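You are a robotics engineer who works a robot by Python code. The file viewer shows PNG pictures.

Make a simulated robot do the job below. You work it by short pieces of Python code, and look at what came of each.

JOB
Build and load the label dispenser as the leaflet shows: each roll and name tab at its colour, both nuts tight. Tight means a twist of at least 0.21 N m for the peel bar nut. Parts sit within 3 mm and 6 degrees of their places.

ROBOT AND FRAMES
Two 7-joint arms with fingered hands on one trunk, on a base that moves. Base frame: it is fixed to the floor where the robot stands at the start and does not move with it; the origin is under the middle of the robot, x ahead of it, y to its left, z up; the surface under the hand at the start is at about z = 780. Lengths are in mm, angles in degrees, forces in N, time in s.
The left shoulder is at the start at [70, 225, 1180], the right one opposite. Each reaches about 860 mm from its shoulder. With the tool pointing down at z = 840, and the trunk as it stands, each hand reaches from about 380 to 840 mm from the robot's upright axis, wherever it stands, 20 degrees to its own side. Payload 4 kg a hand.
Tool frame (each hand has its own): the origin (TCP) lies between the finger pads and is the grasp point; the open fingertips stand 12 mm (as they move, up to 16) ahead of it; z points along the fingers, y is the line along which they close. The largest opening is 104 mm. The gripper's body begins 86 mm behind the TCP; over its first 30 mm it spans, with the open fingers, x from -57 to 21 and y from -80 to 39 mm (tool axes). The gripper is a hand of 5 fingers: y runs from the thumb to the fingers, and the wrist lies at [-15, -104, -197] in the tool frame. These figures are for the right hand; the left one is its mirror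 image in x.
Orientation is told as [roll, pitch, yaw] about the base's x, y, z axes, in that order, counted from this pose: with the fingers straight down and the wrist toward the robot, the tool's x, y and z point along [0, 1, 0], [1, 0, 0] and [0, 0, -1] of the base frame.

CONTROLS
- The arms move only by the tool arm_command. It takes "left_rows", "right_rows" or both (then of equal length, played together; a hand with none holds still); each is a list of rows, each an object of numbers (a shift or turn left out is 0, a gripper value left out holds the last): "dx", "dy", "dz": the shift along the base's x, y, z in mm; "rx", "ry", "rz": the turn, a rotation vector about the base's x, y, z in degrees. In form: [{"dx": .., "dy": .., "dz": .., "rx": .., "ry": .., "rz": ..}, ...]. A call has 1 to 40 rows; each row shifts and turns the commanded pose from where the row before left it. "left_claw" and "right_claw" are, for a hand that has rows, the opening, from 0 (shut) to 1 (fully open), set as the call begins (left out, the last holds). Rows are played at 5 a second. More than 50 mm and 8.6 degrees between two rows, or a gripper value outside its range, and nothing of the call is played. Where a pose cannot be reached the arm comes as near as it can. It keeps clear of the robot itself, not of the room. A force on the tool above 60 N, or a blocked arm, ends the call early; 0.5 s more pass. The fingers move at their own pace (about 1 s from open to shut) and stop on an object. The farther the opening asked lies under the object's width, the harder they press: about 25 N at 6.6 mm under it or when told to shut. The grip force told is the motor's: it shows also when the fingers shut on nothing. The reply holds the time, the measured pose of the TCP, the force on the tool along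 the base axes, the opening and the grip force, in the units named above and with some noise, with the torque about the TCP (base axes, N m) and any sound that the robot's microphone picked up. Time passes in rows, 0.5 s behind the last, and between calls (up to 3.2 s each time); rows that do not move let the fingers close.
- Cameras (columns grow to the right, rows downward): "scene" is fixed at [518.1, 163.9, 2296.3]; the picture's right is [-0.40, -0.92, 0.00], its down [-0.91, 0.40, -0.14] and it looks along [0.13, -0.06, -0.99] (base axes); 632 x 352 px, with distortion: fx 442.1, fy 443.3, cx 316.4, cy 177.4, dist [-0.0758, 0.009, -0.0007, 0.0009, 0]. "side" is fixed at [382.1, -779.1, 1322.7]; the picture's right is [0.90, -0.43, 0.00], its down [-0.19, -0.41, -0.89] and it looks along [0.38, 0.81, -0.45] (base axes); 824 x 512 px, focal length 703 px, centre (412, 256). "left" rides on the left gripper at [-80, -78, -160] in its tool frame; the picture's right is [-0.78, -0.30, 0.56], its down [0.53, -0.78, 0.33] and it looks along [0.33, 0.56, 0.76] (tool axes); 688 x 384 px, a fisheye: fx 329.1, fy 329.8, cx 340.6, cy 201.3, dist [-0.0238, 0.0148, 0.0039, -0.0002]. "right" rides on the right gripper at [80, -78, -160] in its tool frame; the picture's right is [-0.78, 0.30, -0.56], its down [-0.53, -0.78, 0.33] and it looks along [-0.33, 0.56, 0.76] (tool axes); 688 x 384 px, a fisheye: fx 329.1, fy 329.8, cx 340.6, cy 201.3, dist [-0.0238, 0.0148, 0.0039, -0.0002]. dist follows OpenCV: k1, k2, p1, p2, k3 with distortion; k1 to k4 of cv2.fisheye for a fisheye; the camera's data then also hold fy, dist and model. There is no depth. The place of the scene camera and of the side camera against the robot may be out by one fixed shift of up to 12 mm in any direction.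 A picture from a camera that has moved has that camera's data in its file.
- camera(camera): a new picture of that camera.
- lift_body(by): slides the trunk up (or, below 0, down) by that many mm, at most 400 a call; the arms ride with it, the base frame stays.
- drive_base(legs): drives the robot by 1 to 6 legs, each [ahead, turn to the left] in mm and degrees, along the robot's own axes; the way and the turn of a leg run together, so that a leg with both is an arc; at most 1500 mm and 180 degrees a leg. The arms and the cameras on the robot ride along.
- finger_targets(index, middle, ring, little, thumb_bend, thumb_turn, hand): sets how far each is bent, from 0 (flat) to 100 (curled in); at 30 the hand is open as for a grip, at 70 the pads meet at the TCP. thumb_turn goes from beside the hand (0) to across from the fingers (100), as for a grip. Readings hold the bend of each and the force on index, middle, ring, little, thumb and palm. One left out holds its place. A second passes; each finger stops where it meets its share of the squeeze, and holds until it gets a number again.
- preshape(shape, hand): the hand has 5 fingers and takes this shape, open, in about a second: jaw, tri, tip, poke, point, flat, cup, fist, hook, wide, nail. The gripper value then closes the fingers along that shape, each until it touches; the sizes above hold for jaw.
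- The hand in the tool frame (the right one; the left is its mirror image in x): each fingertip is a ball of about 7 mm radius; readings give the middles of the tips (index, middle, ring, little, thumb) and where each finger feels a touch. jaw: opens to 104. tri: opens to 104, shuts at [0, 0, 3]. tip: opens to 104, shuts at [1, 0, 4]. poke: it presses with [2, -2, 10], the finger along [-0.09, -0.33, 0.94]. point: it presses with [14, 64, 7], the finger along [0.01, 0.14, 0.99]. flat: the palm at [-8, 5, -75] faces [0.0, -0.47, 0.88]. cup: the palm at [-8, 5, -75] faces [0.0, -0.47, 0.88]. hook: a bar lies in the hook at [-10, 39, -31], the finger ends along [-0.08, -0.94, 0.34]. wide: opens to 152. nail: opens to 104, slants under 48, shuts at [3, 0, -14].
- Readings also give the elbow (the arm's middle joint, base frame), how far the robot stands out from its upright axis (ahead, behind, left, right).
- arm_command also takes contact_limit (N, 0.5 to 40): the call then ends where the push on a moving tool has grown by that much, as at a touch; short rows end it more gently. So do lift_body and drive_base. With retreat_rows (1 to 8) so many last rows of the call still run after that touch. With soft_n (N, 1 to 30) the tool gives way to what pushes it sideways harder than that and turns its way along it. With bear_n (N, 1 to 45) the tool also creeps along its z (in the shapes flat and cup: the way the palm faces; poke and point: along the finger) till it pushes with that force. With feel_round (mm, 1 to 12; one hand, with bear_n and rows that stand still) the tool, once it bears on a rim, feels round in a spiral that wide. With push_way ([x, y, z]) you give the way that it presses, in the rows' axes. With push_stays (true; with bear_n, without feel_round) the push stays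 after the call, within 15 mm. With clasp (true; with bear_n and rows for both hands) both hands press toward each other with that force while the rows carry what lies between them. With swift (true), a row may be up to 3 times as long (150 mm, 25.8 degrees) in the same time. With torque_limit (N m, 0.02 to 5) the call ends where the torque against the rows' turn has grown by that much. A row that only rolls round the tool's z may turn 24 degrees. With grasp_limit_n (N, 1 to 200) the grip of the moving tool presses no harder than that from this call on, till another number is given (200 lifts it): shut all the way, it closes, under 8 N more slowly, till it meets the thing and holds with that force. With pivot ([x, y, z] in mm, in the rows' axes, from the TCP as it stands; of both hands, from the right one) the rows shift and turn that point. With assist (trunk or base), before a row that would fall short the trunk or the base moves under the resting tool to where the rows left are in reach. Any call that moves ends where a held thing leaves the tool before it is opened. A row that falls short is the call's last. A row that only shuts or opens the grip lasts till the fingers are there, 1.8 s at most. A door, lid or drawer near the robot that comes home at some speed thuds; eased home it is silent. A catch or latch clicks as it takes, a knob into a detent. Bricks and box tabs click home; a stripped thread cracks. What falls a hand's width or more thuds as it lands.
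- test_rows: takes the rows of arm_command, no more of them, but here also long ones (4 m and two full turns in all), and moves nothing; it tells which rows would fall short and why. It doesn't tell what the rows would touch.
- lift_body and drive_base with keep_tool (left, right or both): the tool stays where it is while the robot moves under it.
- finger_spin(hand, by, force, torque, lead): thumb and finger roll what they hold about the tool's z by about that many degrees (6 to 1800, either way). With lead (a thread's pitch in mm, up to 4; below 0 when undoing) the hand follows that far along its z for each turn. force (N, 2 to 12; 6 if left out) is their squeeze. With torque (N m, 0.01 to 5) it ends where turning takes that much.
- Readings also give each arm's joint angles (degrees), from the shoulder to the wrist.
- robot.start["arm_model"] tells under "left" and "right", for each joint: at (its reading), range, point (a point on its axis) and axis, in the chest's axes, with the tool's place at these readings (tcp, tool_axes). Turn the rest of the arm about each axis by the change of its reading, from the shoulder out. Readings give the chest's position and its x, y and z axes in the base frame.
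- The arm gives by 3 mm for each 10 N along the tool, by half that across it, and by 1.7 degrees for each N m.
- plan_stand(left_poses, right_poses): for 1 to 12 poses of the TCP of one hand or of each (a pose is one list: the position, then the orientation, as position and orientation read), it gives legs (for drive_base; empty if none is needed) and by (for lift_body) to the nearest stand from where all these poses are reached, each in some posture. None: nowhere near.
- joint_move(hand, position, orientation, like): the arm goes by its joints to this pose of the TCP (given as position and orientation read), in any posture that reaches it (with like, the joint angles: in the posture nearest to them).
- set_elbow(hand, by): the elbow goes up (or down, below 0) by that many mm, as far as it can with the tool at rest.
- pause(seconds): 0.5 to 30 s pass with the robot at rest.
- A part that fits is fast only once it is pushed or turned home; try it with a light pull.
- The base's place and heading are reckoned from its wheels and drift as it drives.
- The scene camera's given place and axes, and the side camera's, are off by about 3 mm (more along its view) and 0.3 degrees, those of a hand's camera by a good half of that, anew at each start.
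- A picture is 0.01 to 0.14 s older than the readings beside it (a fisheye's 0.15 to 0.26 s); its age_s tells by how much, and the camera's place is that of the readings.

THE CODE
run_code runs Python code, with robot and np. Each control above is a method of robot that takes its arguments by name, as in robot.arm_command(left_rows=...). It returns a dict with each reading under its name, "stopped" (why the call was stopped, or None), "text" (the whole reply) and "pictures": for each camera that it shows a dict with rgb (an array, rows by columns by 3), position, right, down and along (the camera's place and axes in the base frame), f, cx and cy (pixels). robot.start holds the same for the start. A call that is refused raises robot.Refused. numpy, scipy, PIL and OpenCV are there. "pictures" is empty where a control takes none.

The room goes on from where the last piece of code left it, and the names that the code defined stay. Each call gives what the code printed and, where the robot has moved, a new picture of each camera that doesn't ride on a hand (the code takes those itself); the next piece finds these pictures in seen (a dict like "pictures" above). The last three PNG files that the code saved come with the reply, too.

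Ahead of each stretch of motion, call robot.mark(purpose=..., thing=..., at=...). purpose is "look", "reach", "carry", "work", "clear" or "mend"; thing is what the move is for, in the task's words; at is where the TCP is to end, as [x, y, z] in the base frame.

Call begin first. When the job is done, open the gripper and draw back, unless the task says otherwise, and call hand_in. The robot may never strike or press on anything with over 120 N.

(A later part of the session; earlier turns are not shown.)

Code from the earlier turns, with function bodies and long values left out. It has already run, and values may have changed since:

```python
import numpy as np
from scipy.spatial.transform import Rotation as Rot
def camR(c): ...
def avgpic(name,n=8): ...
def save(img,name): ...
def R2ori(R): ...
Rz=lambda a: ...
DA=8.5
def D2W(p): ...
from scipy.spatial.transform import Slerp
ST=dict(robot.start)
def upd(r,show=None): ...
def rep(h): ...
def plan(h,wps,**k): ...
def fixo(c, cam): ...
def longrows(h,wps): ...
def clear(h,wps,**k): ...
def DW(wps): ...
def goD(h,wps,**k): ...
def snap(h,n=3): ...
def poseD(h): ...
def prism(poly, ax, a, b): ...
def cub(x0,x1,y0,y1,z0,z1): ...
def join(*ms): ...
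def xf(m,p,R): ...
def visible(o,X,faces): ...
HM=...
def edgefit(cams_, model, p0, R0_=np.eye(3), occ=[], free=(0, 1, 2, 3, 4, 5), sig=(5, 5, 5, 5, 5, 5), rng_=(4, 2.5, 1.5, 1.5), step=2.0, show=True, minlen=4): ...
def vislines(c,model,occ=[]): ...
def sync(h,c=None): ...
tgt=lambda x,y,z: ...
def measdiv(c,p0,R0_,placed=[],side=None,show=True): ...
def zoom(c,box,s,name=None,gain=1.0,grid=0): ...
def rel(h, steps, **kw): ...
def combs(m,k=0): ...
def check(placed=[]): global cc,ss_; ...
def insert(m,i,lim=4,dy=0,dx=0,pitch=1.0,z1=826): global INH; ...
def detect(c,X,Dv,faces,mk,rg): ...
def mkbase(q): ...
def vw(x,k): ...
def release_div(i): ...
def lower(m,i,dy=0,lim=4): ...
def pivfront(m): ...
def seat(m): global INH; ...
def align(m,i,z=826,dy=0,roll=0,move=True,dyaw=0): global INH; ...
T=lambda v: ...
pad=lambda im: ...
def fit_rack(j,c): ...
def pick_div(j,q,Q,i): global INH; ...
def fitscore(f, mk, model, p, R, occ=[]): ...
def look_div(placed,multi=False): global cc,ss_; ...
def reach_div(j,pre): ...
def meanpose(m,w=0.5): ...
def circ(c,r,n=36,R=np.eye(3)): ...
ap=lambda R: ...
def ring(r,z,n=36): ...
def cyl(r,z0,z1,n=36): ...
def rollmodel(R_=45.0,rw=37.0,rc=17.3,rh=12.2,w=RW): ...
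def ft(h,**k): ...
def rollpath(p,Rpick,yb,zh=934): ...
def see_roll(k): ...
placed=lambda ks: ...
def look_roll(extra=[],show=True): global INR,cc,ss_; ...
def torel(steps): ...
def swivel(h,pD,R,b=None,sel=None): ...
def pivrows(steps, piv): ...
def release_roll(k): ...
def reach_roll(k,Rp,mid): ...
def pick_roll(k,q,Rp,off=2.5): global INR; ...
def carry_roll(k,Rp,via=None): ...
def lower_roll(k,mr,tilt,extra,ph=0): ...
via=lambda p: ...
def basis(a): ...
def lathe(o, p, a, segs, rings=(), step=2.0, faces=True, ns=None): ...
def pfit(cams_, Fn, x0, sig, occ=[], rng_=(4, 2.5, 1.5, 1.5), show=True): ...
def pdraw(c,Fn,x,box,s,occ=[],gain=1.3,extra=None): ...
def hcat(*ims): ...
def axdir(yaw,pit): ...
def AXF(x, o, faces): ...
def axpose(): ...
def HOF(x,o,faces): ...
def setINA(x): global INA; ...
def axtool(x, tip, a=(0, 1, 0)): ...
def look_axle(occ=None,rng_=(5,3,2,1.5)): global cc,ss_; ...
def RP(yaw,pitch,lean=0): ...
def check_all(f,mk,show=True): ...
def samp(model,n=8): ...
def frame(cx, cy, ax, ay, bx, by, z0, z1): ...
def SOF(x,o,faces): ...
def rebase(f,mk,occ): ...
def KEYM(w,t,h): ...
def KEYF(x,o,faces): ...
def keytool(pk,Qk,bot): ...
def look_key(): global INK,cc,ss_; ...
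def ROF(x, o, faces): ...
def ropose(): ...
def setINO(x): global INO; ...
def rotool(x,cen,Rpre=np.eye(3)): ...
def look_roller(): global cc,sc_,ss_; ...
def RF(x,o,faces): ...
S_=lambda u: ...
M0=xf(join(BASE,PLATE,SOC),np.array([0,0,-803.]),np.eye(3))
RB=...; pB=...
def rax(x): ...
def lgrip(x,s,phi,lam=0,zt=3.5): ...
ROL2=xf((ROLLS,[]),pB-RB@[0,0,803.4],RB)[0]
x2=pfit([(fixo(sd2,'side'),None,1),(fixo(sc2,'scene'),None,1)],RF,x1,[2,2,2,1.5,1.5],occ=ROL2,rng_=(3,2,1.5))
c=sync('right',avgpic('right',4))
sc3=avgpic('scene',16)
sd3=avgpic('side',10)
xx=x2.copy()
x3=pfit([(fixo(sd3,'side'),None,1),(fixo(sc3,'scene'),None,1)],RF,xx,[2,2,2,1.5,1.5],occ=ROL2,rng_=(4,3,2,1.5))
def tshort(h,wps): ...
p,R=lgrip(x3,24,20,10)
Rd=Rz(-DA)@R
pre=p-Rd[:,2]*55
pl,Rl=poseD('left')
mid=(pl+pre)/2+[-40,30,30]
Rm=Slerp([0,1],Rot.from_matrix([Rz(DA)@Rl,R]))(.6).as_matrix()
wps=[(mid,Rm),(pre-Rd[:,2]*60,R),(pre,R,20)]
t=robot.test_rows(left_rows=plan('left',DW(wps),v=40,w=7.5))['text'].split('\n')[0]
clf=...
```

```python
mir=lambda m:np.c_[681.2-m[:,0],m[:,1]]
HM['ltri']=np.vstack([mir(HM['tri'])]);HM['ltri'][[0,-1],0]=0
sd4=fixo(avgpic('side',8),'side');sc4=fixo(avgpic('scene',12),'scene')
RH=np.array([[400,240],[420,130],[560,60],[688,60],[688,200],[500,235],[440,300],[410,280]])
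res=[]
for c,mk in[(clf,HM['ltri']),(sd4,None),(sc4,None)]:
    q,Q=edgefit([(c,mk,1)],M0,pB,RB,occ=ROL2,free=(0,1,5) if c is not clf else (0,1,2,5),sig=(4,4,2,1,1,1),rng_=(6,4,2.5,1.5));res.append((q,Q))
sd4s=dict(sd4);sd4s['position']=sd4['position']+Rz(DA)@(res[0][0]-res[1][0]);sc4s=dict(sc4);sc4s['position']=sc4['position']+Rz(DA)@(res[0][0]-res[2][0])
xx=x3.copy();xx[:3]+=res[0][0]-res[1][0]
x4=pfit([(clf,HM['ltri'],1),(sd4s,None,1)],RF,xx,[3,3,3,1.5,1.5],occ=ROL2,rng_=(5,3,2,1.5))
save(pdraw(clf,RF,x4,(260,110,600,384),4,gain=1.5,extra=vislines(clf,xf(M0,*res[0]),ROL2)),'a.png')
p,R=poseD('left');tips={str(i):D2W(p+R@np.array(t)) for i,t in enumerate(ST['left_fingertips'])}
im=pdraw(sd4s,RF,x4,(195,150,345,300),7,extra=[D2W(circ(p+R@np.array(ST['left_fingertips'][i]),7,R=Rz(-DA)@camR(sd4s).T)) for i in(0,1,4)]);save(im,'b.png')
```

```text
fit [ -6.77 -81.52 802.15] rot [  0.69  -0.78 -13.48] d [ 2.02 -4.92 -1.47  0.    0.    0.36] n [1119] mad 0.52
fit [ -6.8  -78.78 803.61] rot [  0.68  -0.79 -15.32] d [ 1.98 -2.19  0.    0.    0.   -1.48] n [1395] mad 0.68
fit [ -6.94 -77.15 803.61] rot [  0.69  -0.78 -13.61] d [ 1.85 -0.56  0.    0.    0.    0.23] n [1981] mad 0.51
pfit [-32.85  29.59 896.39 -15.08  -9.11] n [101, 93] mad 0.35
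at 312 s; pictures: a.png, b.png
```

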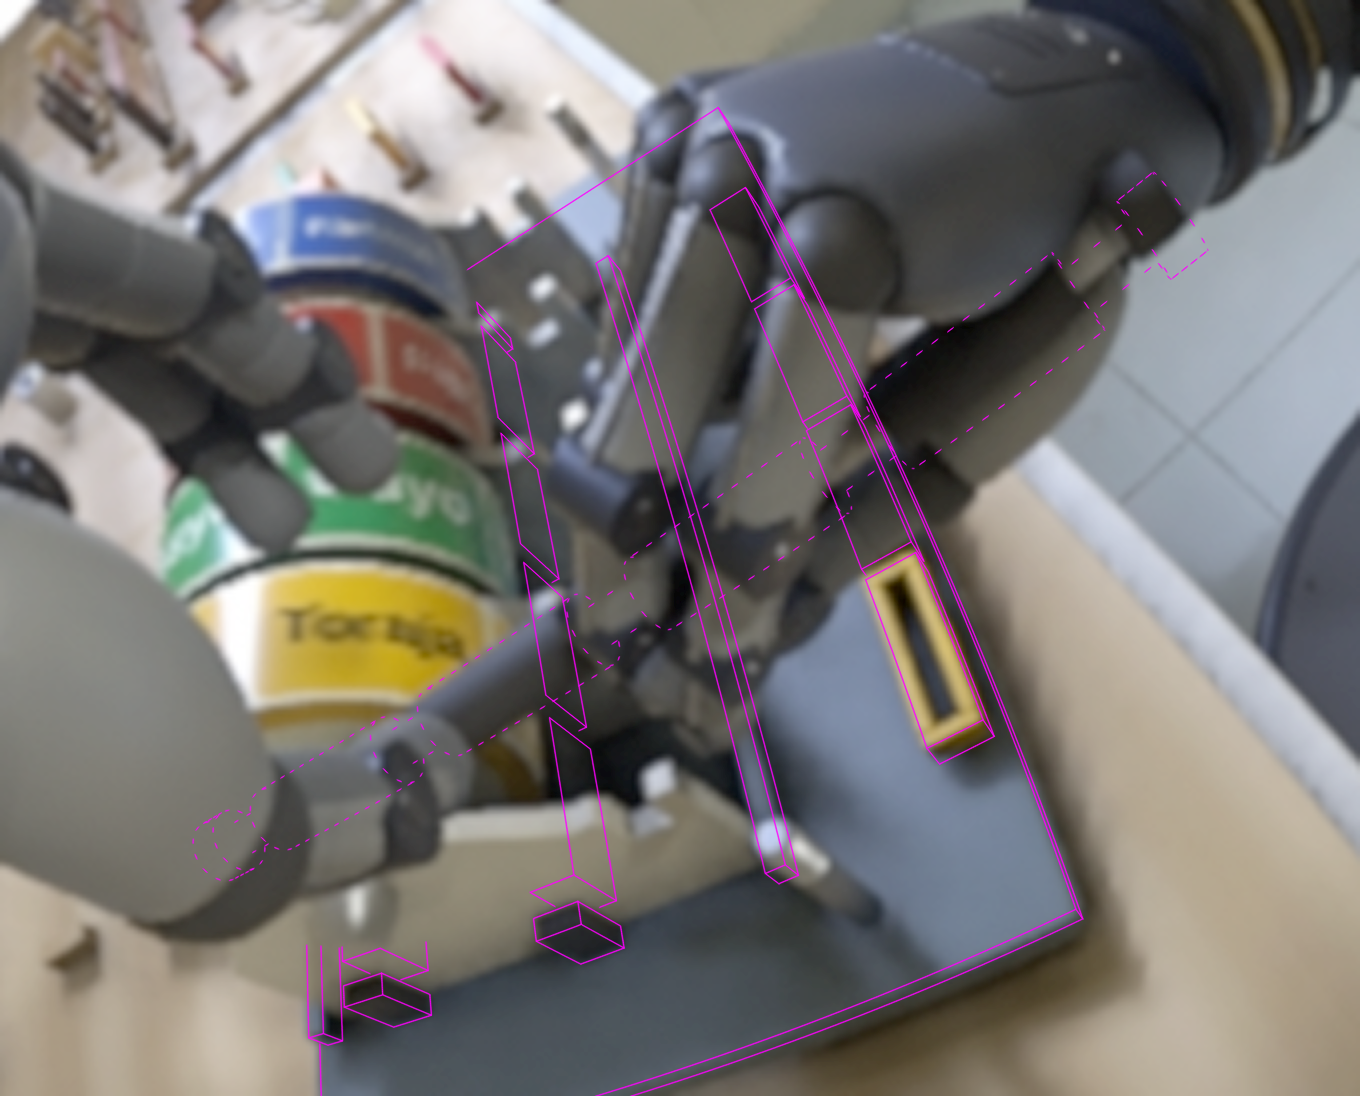

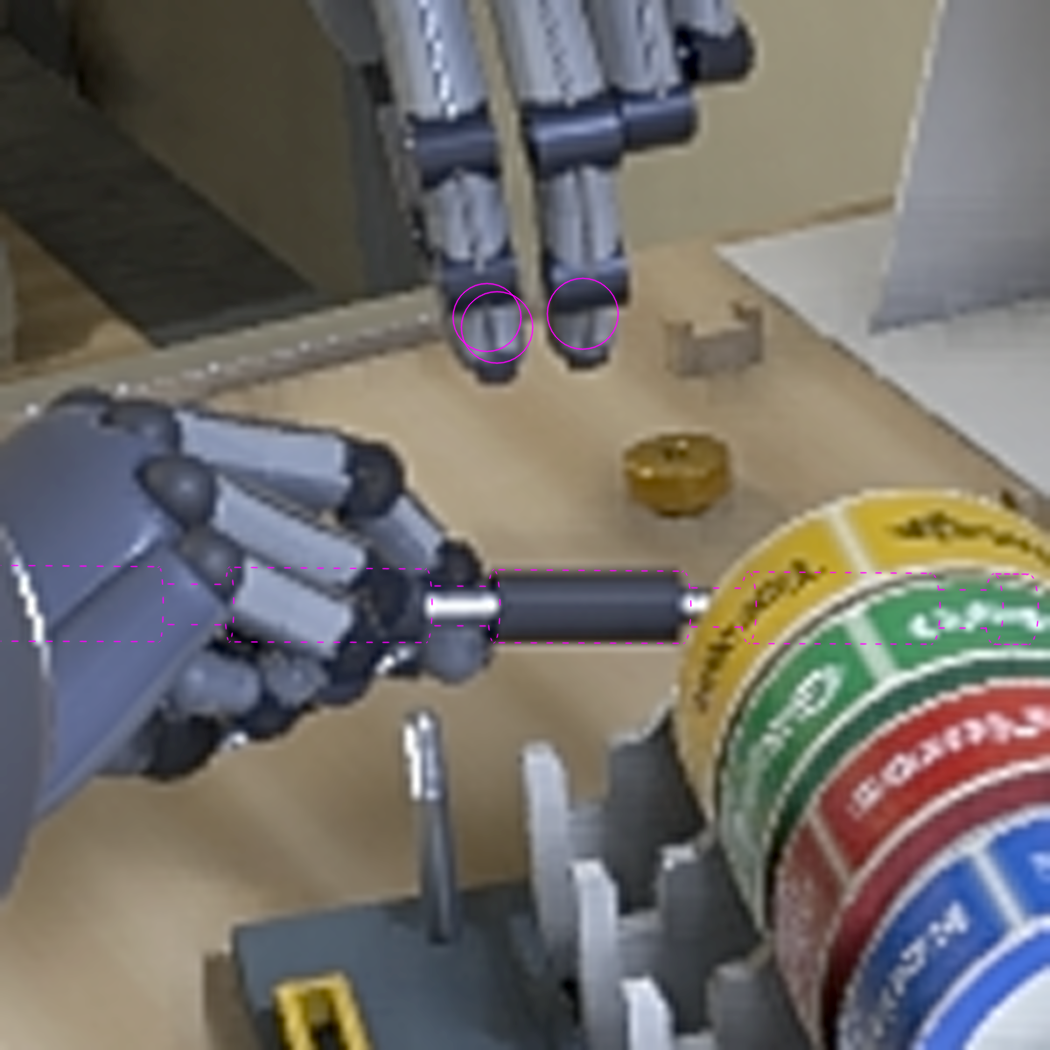

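```python
p,R=lgrip(x4,24,20,10,zt=3.0);Rd=Rz(-DA)@R;print(p,R2ori(Rd))
wps=[(p-Rd[:,2]*22,R,14),(p,R,6)]
t=robot.test_rows(left_rows=plan('left',DW(wps)))['text'].split('\n')[0];print(t)
if t.startswith('every'):
    r=goD('left',wps,contact_limit=4,still=1);rep('right')
    cl=sync('left',snap('left',3));clf=fixo(cl,'left');print(poseD('left')[0])
    s5=avgpic('side',6);sd5=dict(sd4s);sd5['rgb']=s5['rgb']
    save(hcat(pdraw(clf,RF,x4,(260,110,600,384),3,gain=1.5),pdraw(sd5,RF,x4,(215,170,325,280),7)),'a.png')
```

```text
[ -9.77  24.42 895.42] [   0.32  -19.74 -101.79]
every row is in reach
t 315.1 left D [ -8.57  28.62 894.8 ] ori [   0.4   -19.9  -101.86] F [ 0.12  0.79 -0.4 ] M [-0.03 -0.05 -0.02] w 35.3 gf 0.0 ff [0.1, 0.0, 0.0, 0.0, 0.0, 0.0] 
   q [50.4, -15.7, -85.0, 41.3, 113.0, -66.4, -96.7] elb [331.2, 369.9, 1149.6] stopped None
t 315.1 right D [-35.07  46.31 885.2 ] ori [ -3.1  -64.8    9.34] F [2.66 3.43 0.1 ] M [-0.02 -0.16  0.31] w 0.0 gf 12.5 ff [0.0, 6.0, 0.0, 0.0, 5.2, 3.4] 
   q [-16.9, 24.5, -55.5, 88.9, -103.3, -92.0, 119.5] elb [400.8, -190.9, 1053.7] stopped None
[ -9.94  25.76 894.74]
at 315 s; pictures: scene, side, a.png
```

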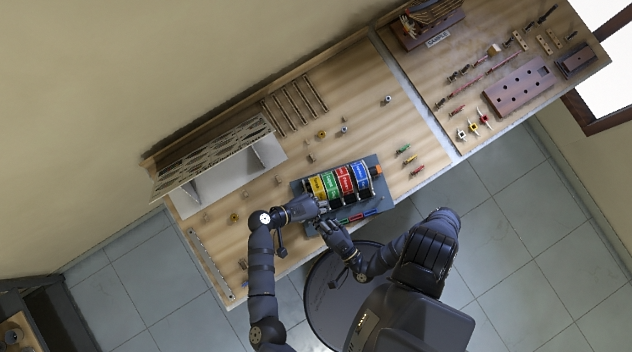

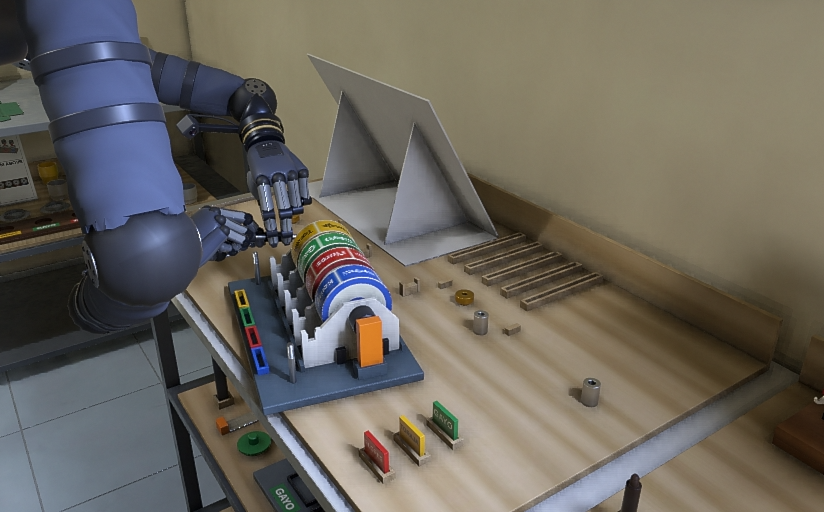

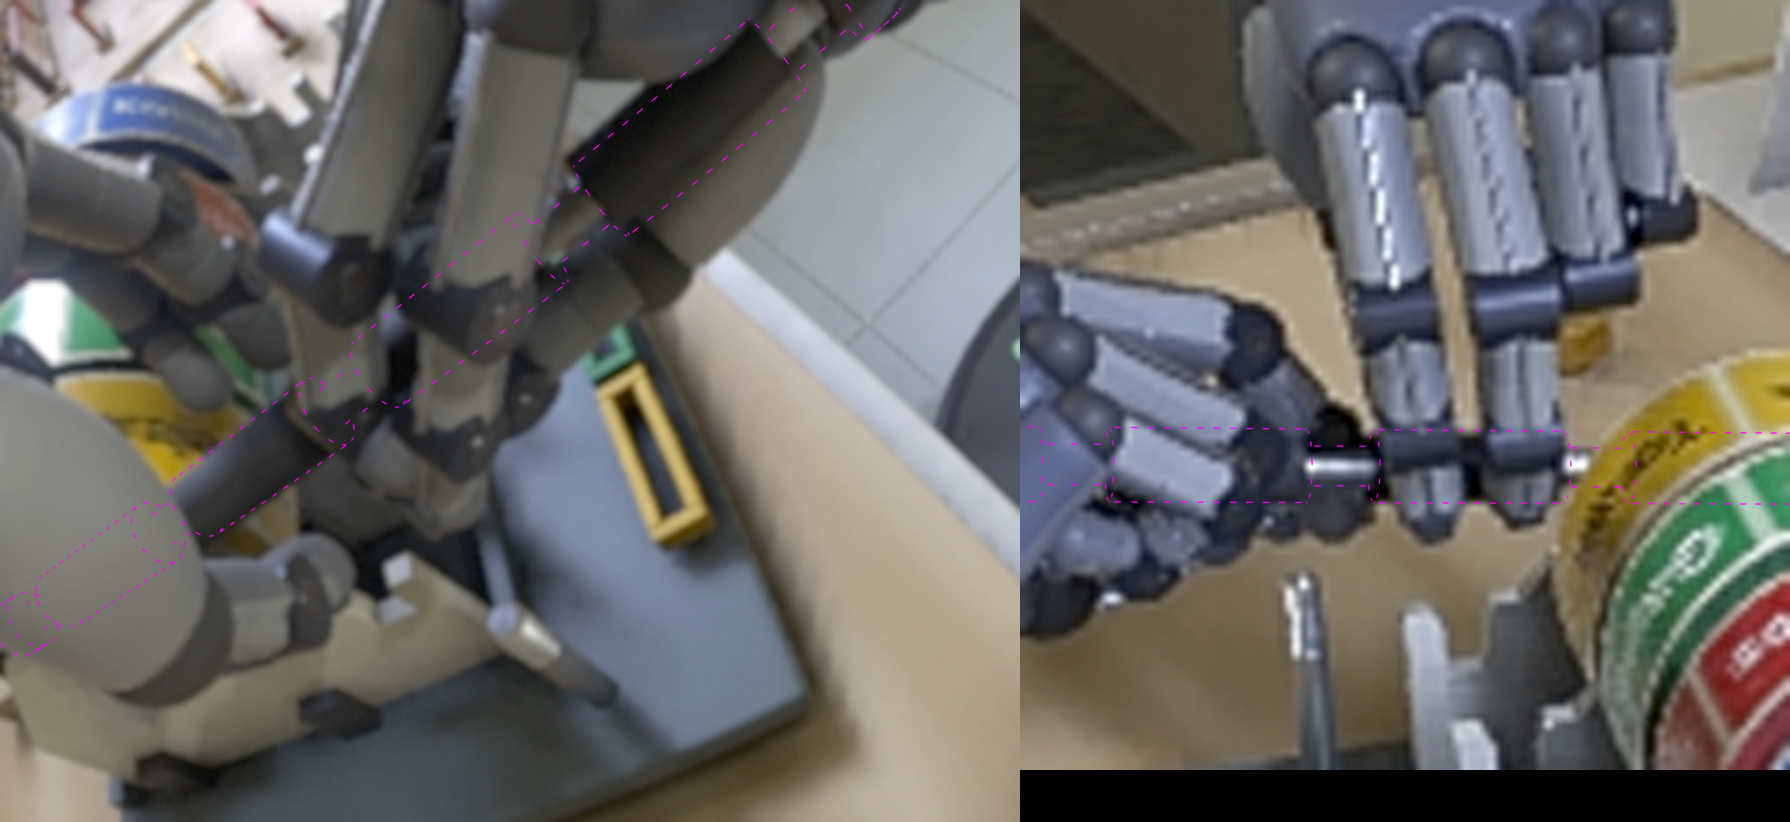

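```python
p,R=poseD('left');d=-R[:,2]*1.5
r=rel('left',[d,(0,0,0),(0,0,0),(0,0,0)],claw=0.0,grasp_limit_n=22);rep('right');print(ST['left_fingertips'],ST['left_touch'],ST['right_touch'],ST['right_fingertips'])
cl=sync('left',snap('left',3));clf=fixo(cl,'left');print(poseD('left')[0])
s5=avgpic('side',6);sd5=dict(sd4s);sd5['rgb']=s5['rgb']
save(hcat(pdraw(clf,RF,x4,(260,110,600,384),3,gain=1.5),pdraw(sd5,RF,x4,(215,170,325,280),7)),'a.png')
```

```text
t 316.4 left D [ -8.32  28.28 895.5 ] ori [   0.4   -19.9  -101.86] F [-1.07 -0.34  0.3 ] M [-0.02  0.03  0.03] w 10.9 gf 11.8 ff [0.7, 0.7, 0.0, 0.0, 0.9, 0.0] 
   q [50.5, -15.7, -84.8, 41.3, 112.9, -66.6, -96.7] elb [331.5, 370.1, 1153.0] stopped None
t 316.4 right D [-35.07  46.31 885.3 ] ori [ -3.1  -64.6    9.14] F [1.58 4.31 0.8 ] M [-0.02 -0.15  0.28] w 0.0 gf 12.5 ff [0.1, 5.9, 0.1, 0.1, 5.2, 3.3] 
   q [-16.9, 24.5, -55.5, 88.9, -103.3, -92.0, 119.5] elb [400.0, -190.5, 1051.5] stopped None
[[-8.6, 13.7, 3.7], [8.5, 13.9, 5.0], [24.8, -6.8, -55.1], [36.3, -8.6, -61.5], [0.0, -13.9, 2.4]] [[-9.1, 7.4, 1.9], [9.0, 6.3, 4.2], None, None, [-0.1, -6.7, 3.4]] [None, [-7.9, 15.6, -10.4], None, None, [12.8, -17.4, -82.8]] [[6.8, -3.9, 0.7], [-8.0, 1.5, 2.7], [-24.4, -3.7, -67.0], [-37.2, -6.2, -71.4], [1.9, 5.6, -3.2]]
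[ -9.78  27.29 895.92]
at 316 s; pictures: scene, side, a.png
```

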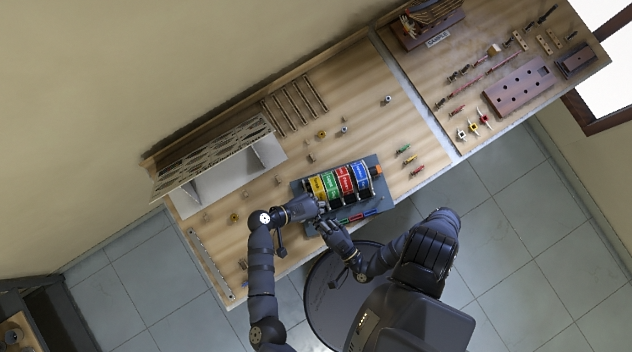

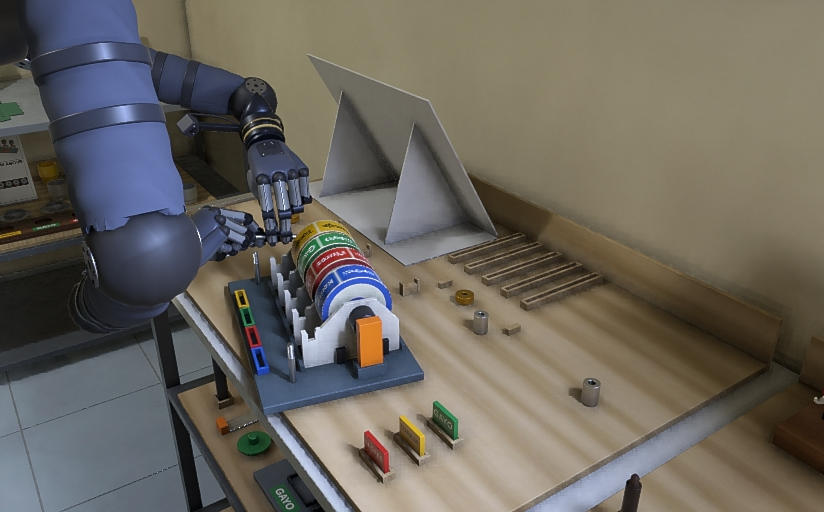

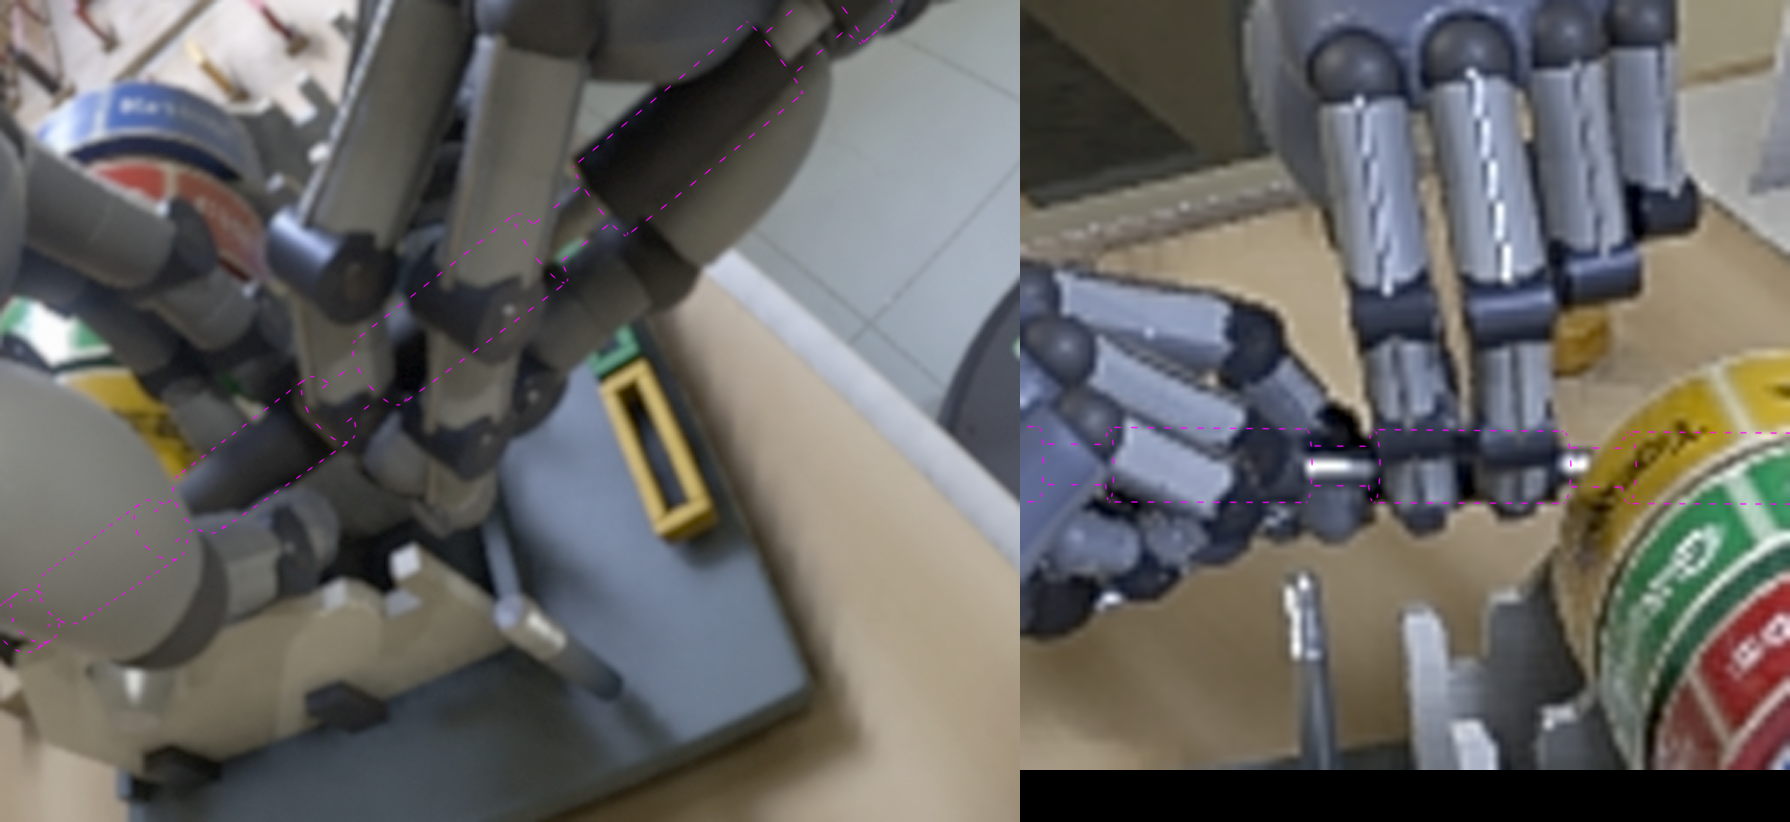

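```python
upd(robot.pause(seconds=0.6),'left');rep('right');print(ST['left_fingertips'],ST['left_touch'])
sync('right');p,R=poseD('right');a=rax(x4);l=np.cross([0,0,1],a);l/=np.linalg.norm(l)
piv=x3[:3]+a*-65-p
steps=pivrows([(0,0,-1,0,0,2.5),(*(-a*4+[0,0,-1.5]),0,0,2.5),(*(-a*8),0,0,0)],piv);print(np.round(steps,1))
st2=[tuple(-a*10),tuple(-a*10-l*3),tuple(-a*3-l*12),tuple(-l*20),tuple(-l*25)]
print(robot.test_rows(right_rows=torel(steps+st2))['text'].split('\n')[0])
```

```text
t 317.0 left D [ -9.42  25.82 894.8 ] ori [   0.4   -19.9  -101.96] F [-1.23 -1.43  0.2 ] M [-0.04 -0.03 -0.02] w 8.4 gf 21.8 ff [10.5, 10.4, 0.1, 0.1, 20.1, 0.0] 
   q [50.4, -15.7, -84.8, 41.2, 112.9, -66.6, -96.8] elb [331.5, 370.1, 1153.0] stopped None
t 317.0 right D [-33.74  45.7  885.8 ] ori [ -3.   -64.6    9.04] F [1.55 2.79 0.4 ] M [-0.03 -0.18  0.18] w 0.0 gf 12.9 ff [0.0, 6.0, 0.0, 0.1, 5.0, 2.7] 
   q [-16.9, 24.4, -55.4, 88.9, -103.2, -92.1, 119.4] elb [400.0, -190.5, 1051.5] stopped None
[[-9.6, 11.2, 3.8], [8.8, 11.0, 4.3], [25.0, -7.2, -60.4], [35.9, -8.5, -66.1], [-0.1, -11.7, 2.0]] [[-9.0, 6.4, 2.6], [8.6, 6.8, 3.2], None, None, [-0.1, -8.5, 2.1]]
[[ 0.2  2.5 -1.   0.   0.   2.5]
 [-3.8  3.6 -0.9  0.   0.   2.5]
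 [-7.6  2.1  1.3  0.   0.   0. ]]
every row is in reach
at 317 s; pictures: scene, side
```

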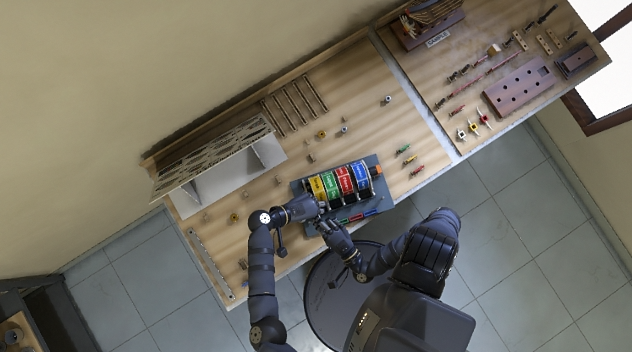

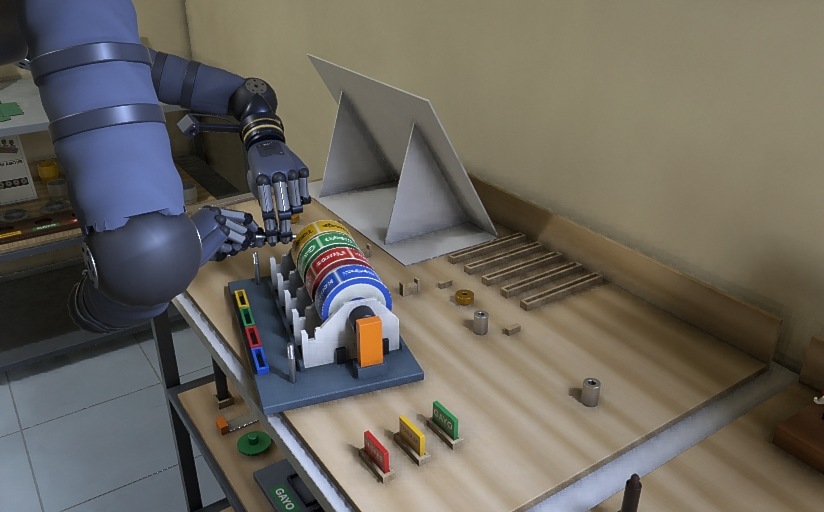

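```python
r=rel('right',steps);rep('left');print(ST['right_touch'],ST['right_fingertips'],ST['left_touch'])
cl=sync('left',snap('left',3));clf=fixo(cl,'left');print(poseD('left')[0])
s5=avgpic('side',6);sd5=dict(sd4s);sd5['rgb']=s5['rgb']
save(hcat(pdraw(clf,RF,x4,(260,50,640,384),2.6,gain=1.5),pdraw(sd5,RF,x4,(205,170,325,280),7)),'a.png')
```

```text
t 318.0 right D [-42.86  52.18 885.1 ] ori [ -2.5  -64.5   13.74] F [ 7.3   2.71 -0.8 ] M [ 0.01 -0.04  0.36] w 0.0 gf 13.3 ff [0.0, 6.7, 0.0, 0.1, 3.8, 2.2] 
   q [-17.0, 26.5, -57.4, 89.6, -104.7, -89.9, 121.2] elb [406.6, -197.6, 1054.1] stopped None
t 318.0 left D [-10.2   27.26 895.6 ] ori [   0.3   -20.   -101.96] F [-5.96 -0.59  0.4 ] M [-0.03 -0.01  0.03] w 7.1 gf 22.4 ff [10.9, 11.2, 0.0, 0.0, 20.6, 0.0] 
   q [50.4, -15.6, -84.9, 41.5, 112.9, -66.6, -96.6] elb [328.9, 368.0, 1149.5] stopped None
[None, [-11.2, 14.5, -6.4], None, None, [12.6, -15.1, -81.4]] [[6.8, -3.9, 0.7], [-7.5, 1.1, 2.8], [-24.4, -3.7, -67.0], [-37.2, -6.2, -71.4], [1.9, 5.6, -3.2]] [[-9.3, 6.1, 2.8], [8.8, 6.7, 2.7], None, None, [-1.1, -7.9, 3.3]]
[ -9.84  25.74 895.33]
at 318 s; pictures: scene, side, a.png
```

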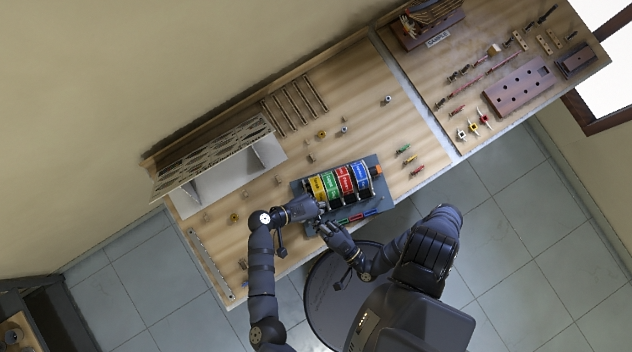

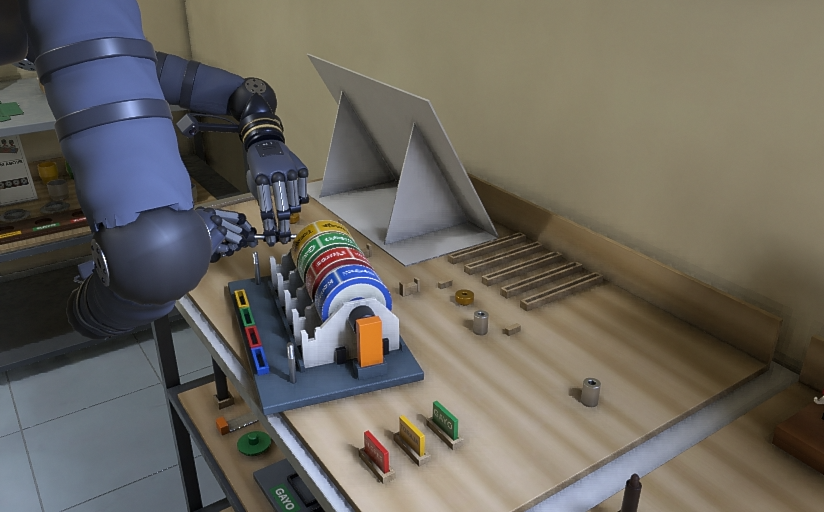

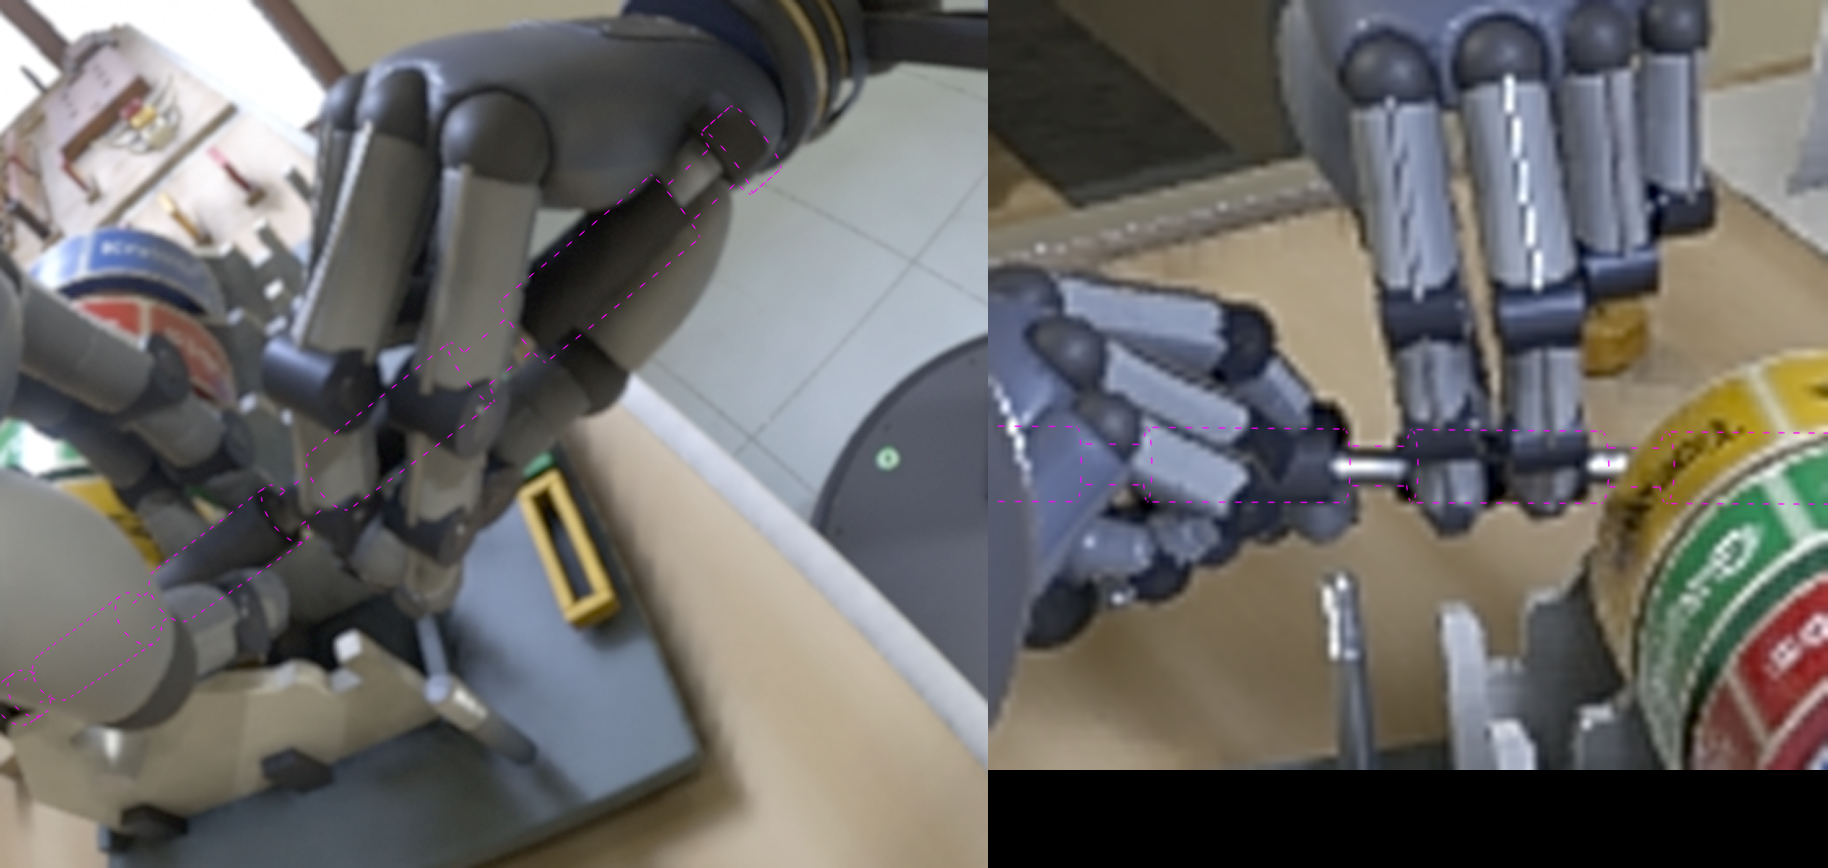

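```python
r=rel('right',[(0,0,0),(0,0,0),(*(-l*2),),(*(-l*3-a*3),)],claw=0.9);rep('left');print(ST['right_touch'],ST['right_fingertips'],ST['left_touch'],ST['left_fingertips'])
cl=sync('left',snap('left',3));clf=fixo(cl,'left');print(poseD('left')[0])
s5=avgpic('side',6);sd5=dict(sd4s);sd5['rgb']=s5['rgb']
save(hcat(pdraw(clf,RF,x4,(260,50,640,384),2.6,gain=1.5),pdraw(sd5,RF,x4,(195,170,325,290),7)),'a.png')
```

```text
t 320.8 right D [-50.07  48.75 884.5 ] ori [ -3.1  -64.1   13.84] F [ 0.11  0.69 -0.1 ] M [-0.02 -0.01  0.04] w 92.2 gf 0.1 ff [0.0, 0.0, 0.0, 0.1, 0.0, 0.0] 
   q [-17.8, 26.4, -57.5, 89.9, -104.8, -90.7, 120.6] elb [402.7, -200.3, 1057.9] stopped None
t 320.8 left D [ -8.72  27.03 895.1 ] ori [   0.5   -19.9  -101.86] F [-0.84  0.44 -0.4 ] M [-0.01 -0.04  0.03] w 5.2 gf 22.4 ff [10.3, 9.0, 0.0, 0.0, 18.6, 0.1] 
   q [50.5, -15.7, -84.8, 41.3, 112.9, -66.5, -96.8] elb [331.2, 370.9, 1151.2] stopped None
[None, [-11.2, 14.5, -6.4], None, None, [12.6, -15.1, -81.4]] [[9.3, 53.7, 4.4], [-8.7, 54.2, 3.5], [-24.9, -7.0, -55.9], [-36.4, -8.2, -61.7], [-0.3, -53.6, 3.8]] [[-10.4, 4.6, 1.7], [10.7, 6.6, 2.9], None, None, [-0.1, -8.3, 1.9]] [[-10.8, 6.3, 4.0], [11.0, 8.7, 3.9], [25.2, -4.2, -66.2], [36.1, -4.7, -70.0], [0.2, -11.0, 1.8]]
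[ -9.1   26.14 895.06]
at 321 s; pictures: scene, side, a.png
```

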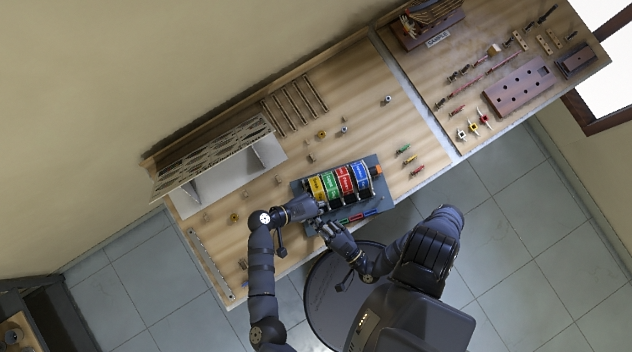

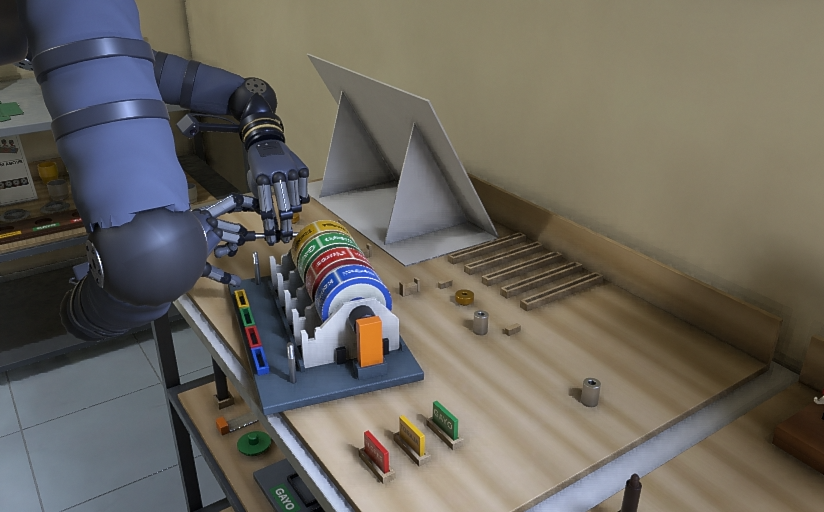

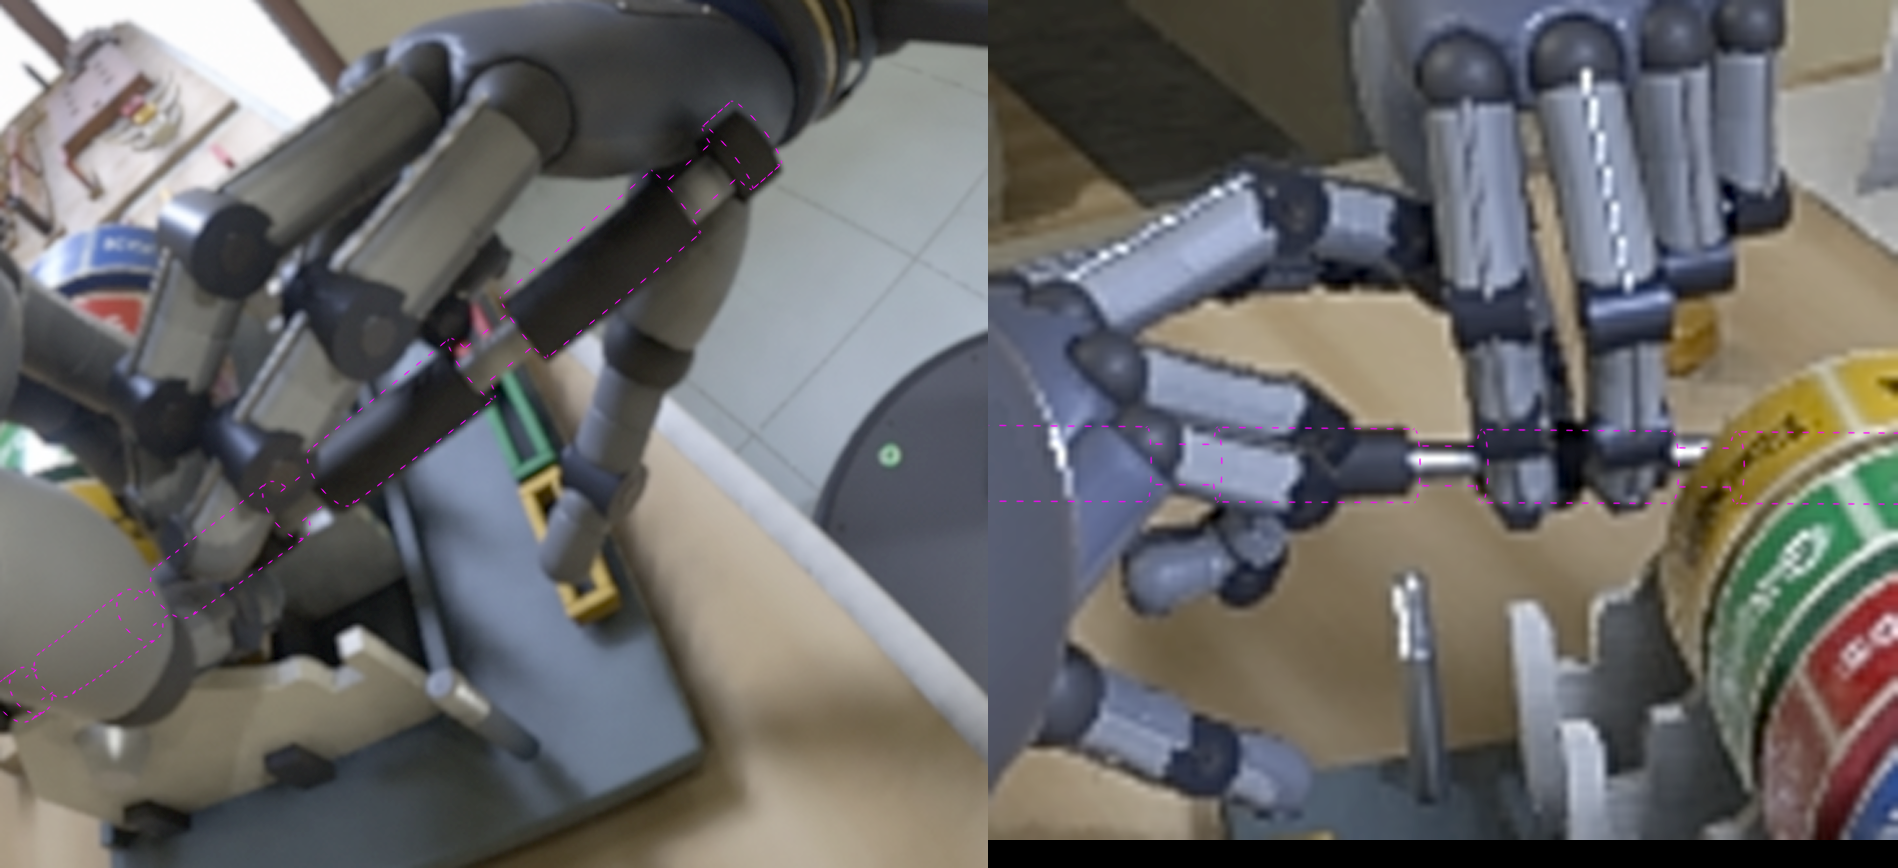

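```python
sync('right');p,R=poseD('right');Rw=Rz(DA)@R
wps=[(p-a*20-l*3,Rw,10),(p-a*22-l*45+[0,0,3],Rw,20),(p-a*15-l*110+[0,0,30],RP(5,55),30)]
rows=plan('right',DW(wps));print(len(rows),[w[0] for w in wps]);t=robot.test_rows(right_rows=rows)['text'].split('\n')[0];print(t)
if t.startswith('every'):
    r=upd(robot.arm_command(right_rows=rows,left_rows=[{}]*len(rows),grasp_limit_n=13),'right');rep('left');print(ST['left_touch'],ST['left_fingertips'])
    cl=sync('left',snap('left',3));clf=fixo(cl,'left');print(poseD('left')[0])
    s5=avgpic('side',6);sd5=dict(sd4s);sd5['rgb']=s5['rgb']
    xx=x4.copy();xx[4]+=4
    x5=pfit([(clf,HM['ltri'],1),(sd5,None,1)],RF,xx,[3,3,3,2,3],occ=ROL2,rng_=(6,4,3,2,1.5))
    save(hcat(pdraw(clf,RF,x5,(260,50,640,384),2.6,gain=1.5),pdraw(sd5,RF,x5,(185,170,325,290),7)),'a.png')
```

```text
8 [array([-71.08,  49.5 , 888.01]), array([-83.92,   9.46, 891.32]), array([-94.16, -55.1 , 917.21])]
every row is in reach
t 323.6 right D [-92.28 -53.87 917.7 ] ori [ -0.1  -55.3    4.94] F [-0.06 -0.4  -0.5 ] M [0.03 0.03 0.01] w 92.2 gf 0.1 ff [0.0, 0.1, 0.0, 0.0, 0.0, 0.1] 
   q [-33.1, 37.9, -55.8, 107.6, -99.4, -96.9, 119.7] elb [402.3, -280.3, 1116.6] stopped None
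t 323.6 left D [ -9.4   29.16 895.7 ] ori [   0.4   -19.9  -101.86] F [0.15 0.28 0.1 ] M [-0.   -0.03  0.04] w 5.4 gf 12.9 ff [6.4, 5.9, 0.0, 0.0, 12.3, 0.0] 
   q [50.5, -15.5, -84.8, 41.6, 112.9, -66.6, -96.7] elb [329.7, 370.7, 1152.2] stopped None
[[-8.0, 4.9, 2.8], [9.7, 5.7, 3.6], None, None, [-0.3, -8.6, 2.0]] [[-8.0, 8.2, 4.5], [7.3, 9.4, 4.5], [25.2, -4.2, -66.2], [36.1, -4.7, -70.0], [0.0, -11.9, 3.9]]
[ -9.28  28.48 896.84]
pfit [-33.13  31.7  896.19 -14.74  -7.06] n [128, 80] mad 0.27
at 324 s; pictures: scene, side, a.png
```

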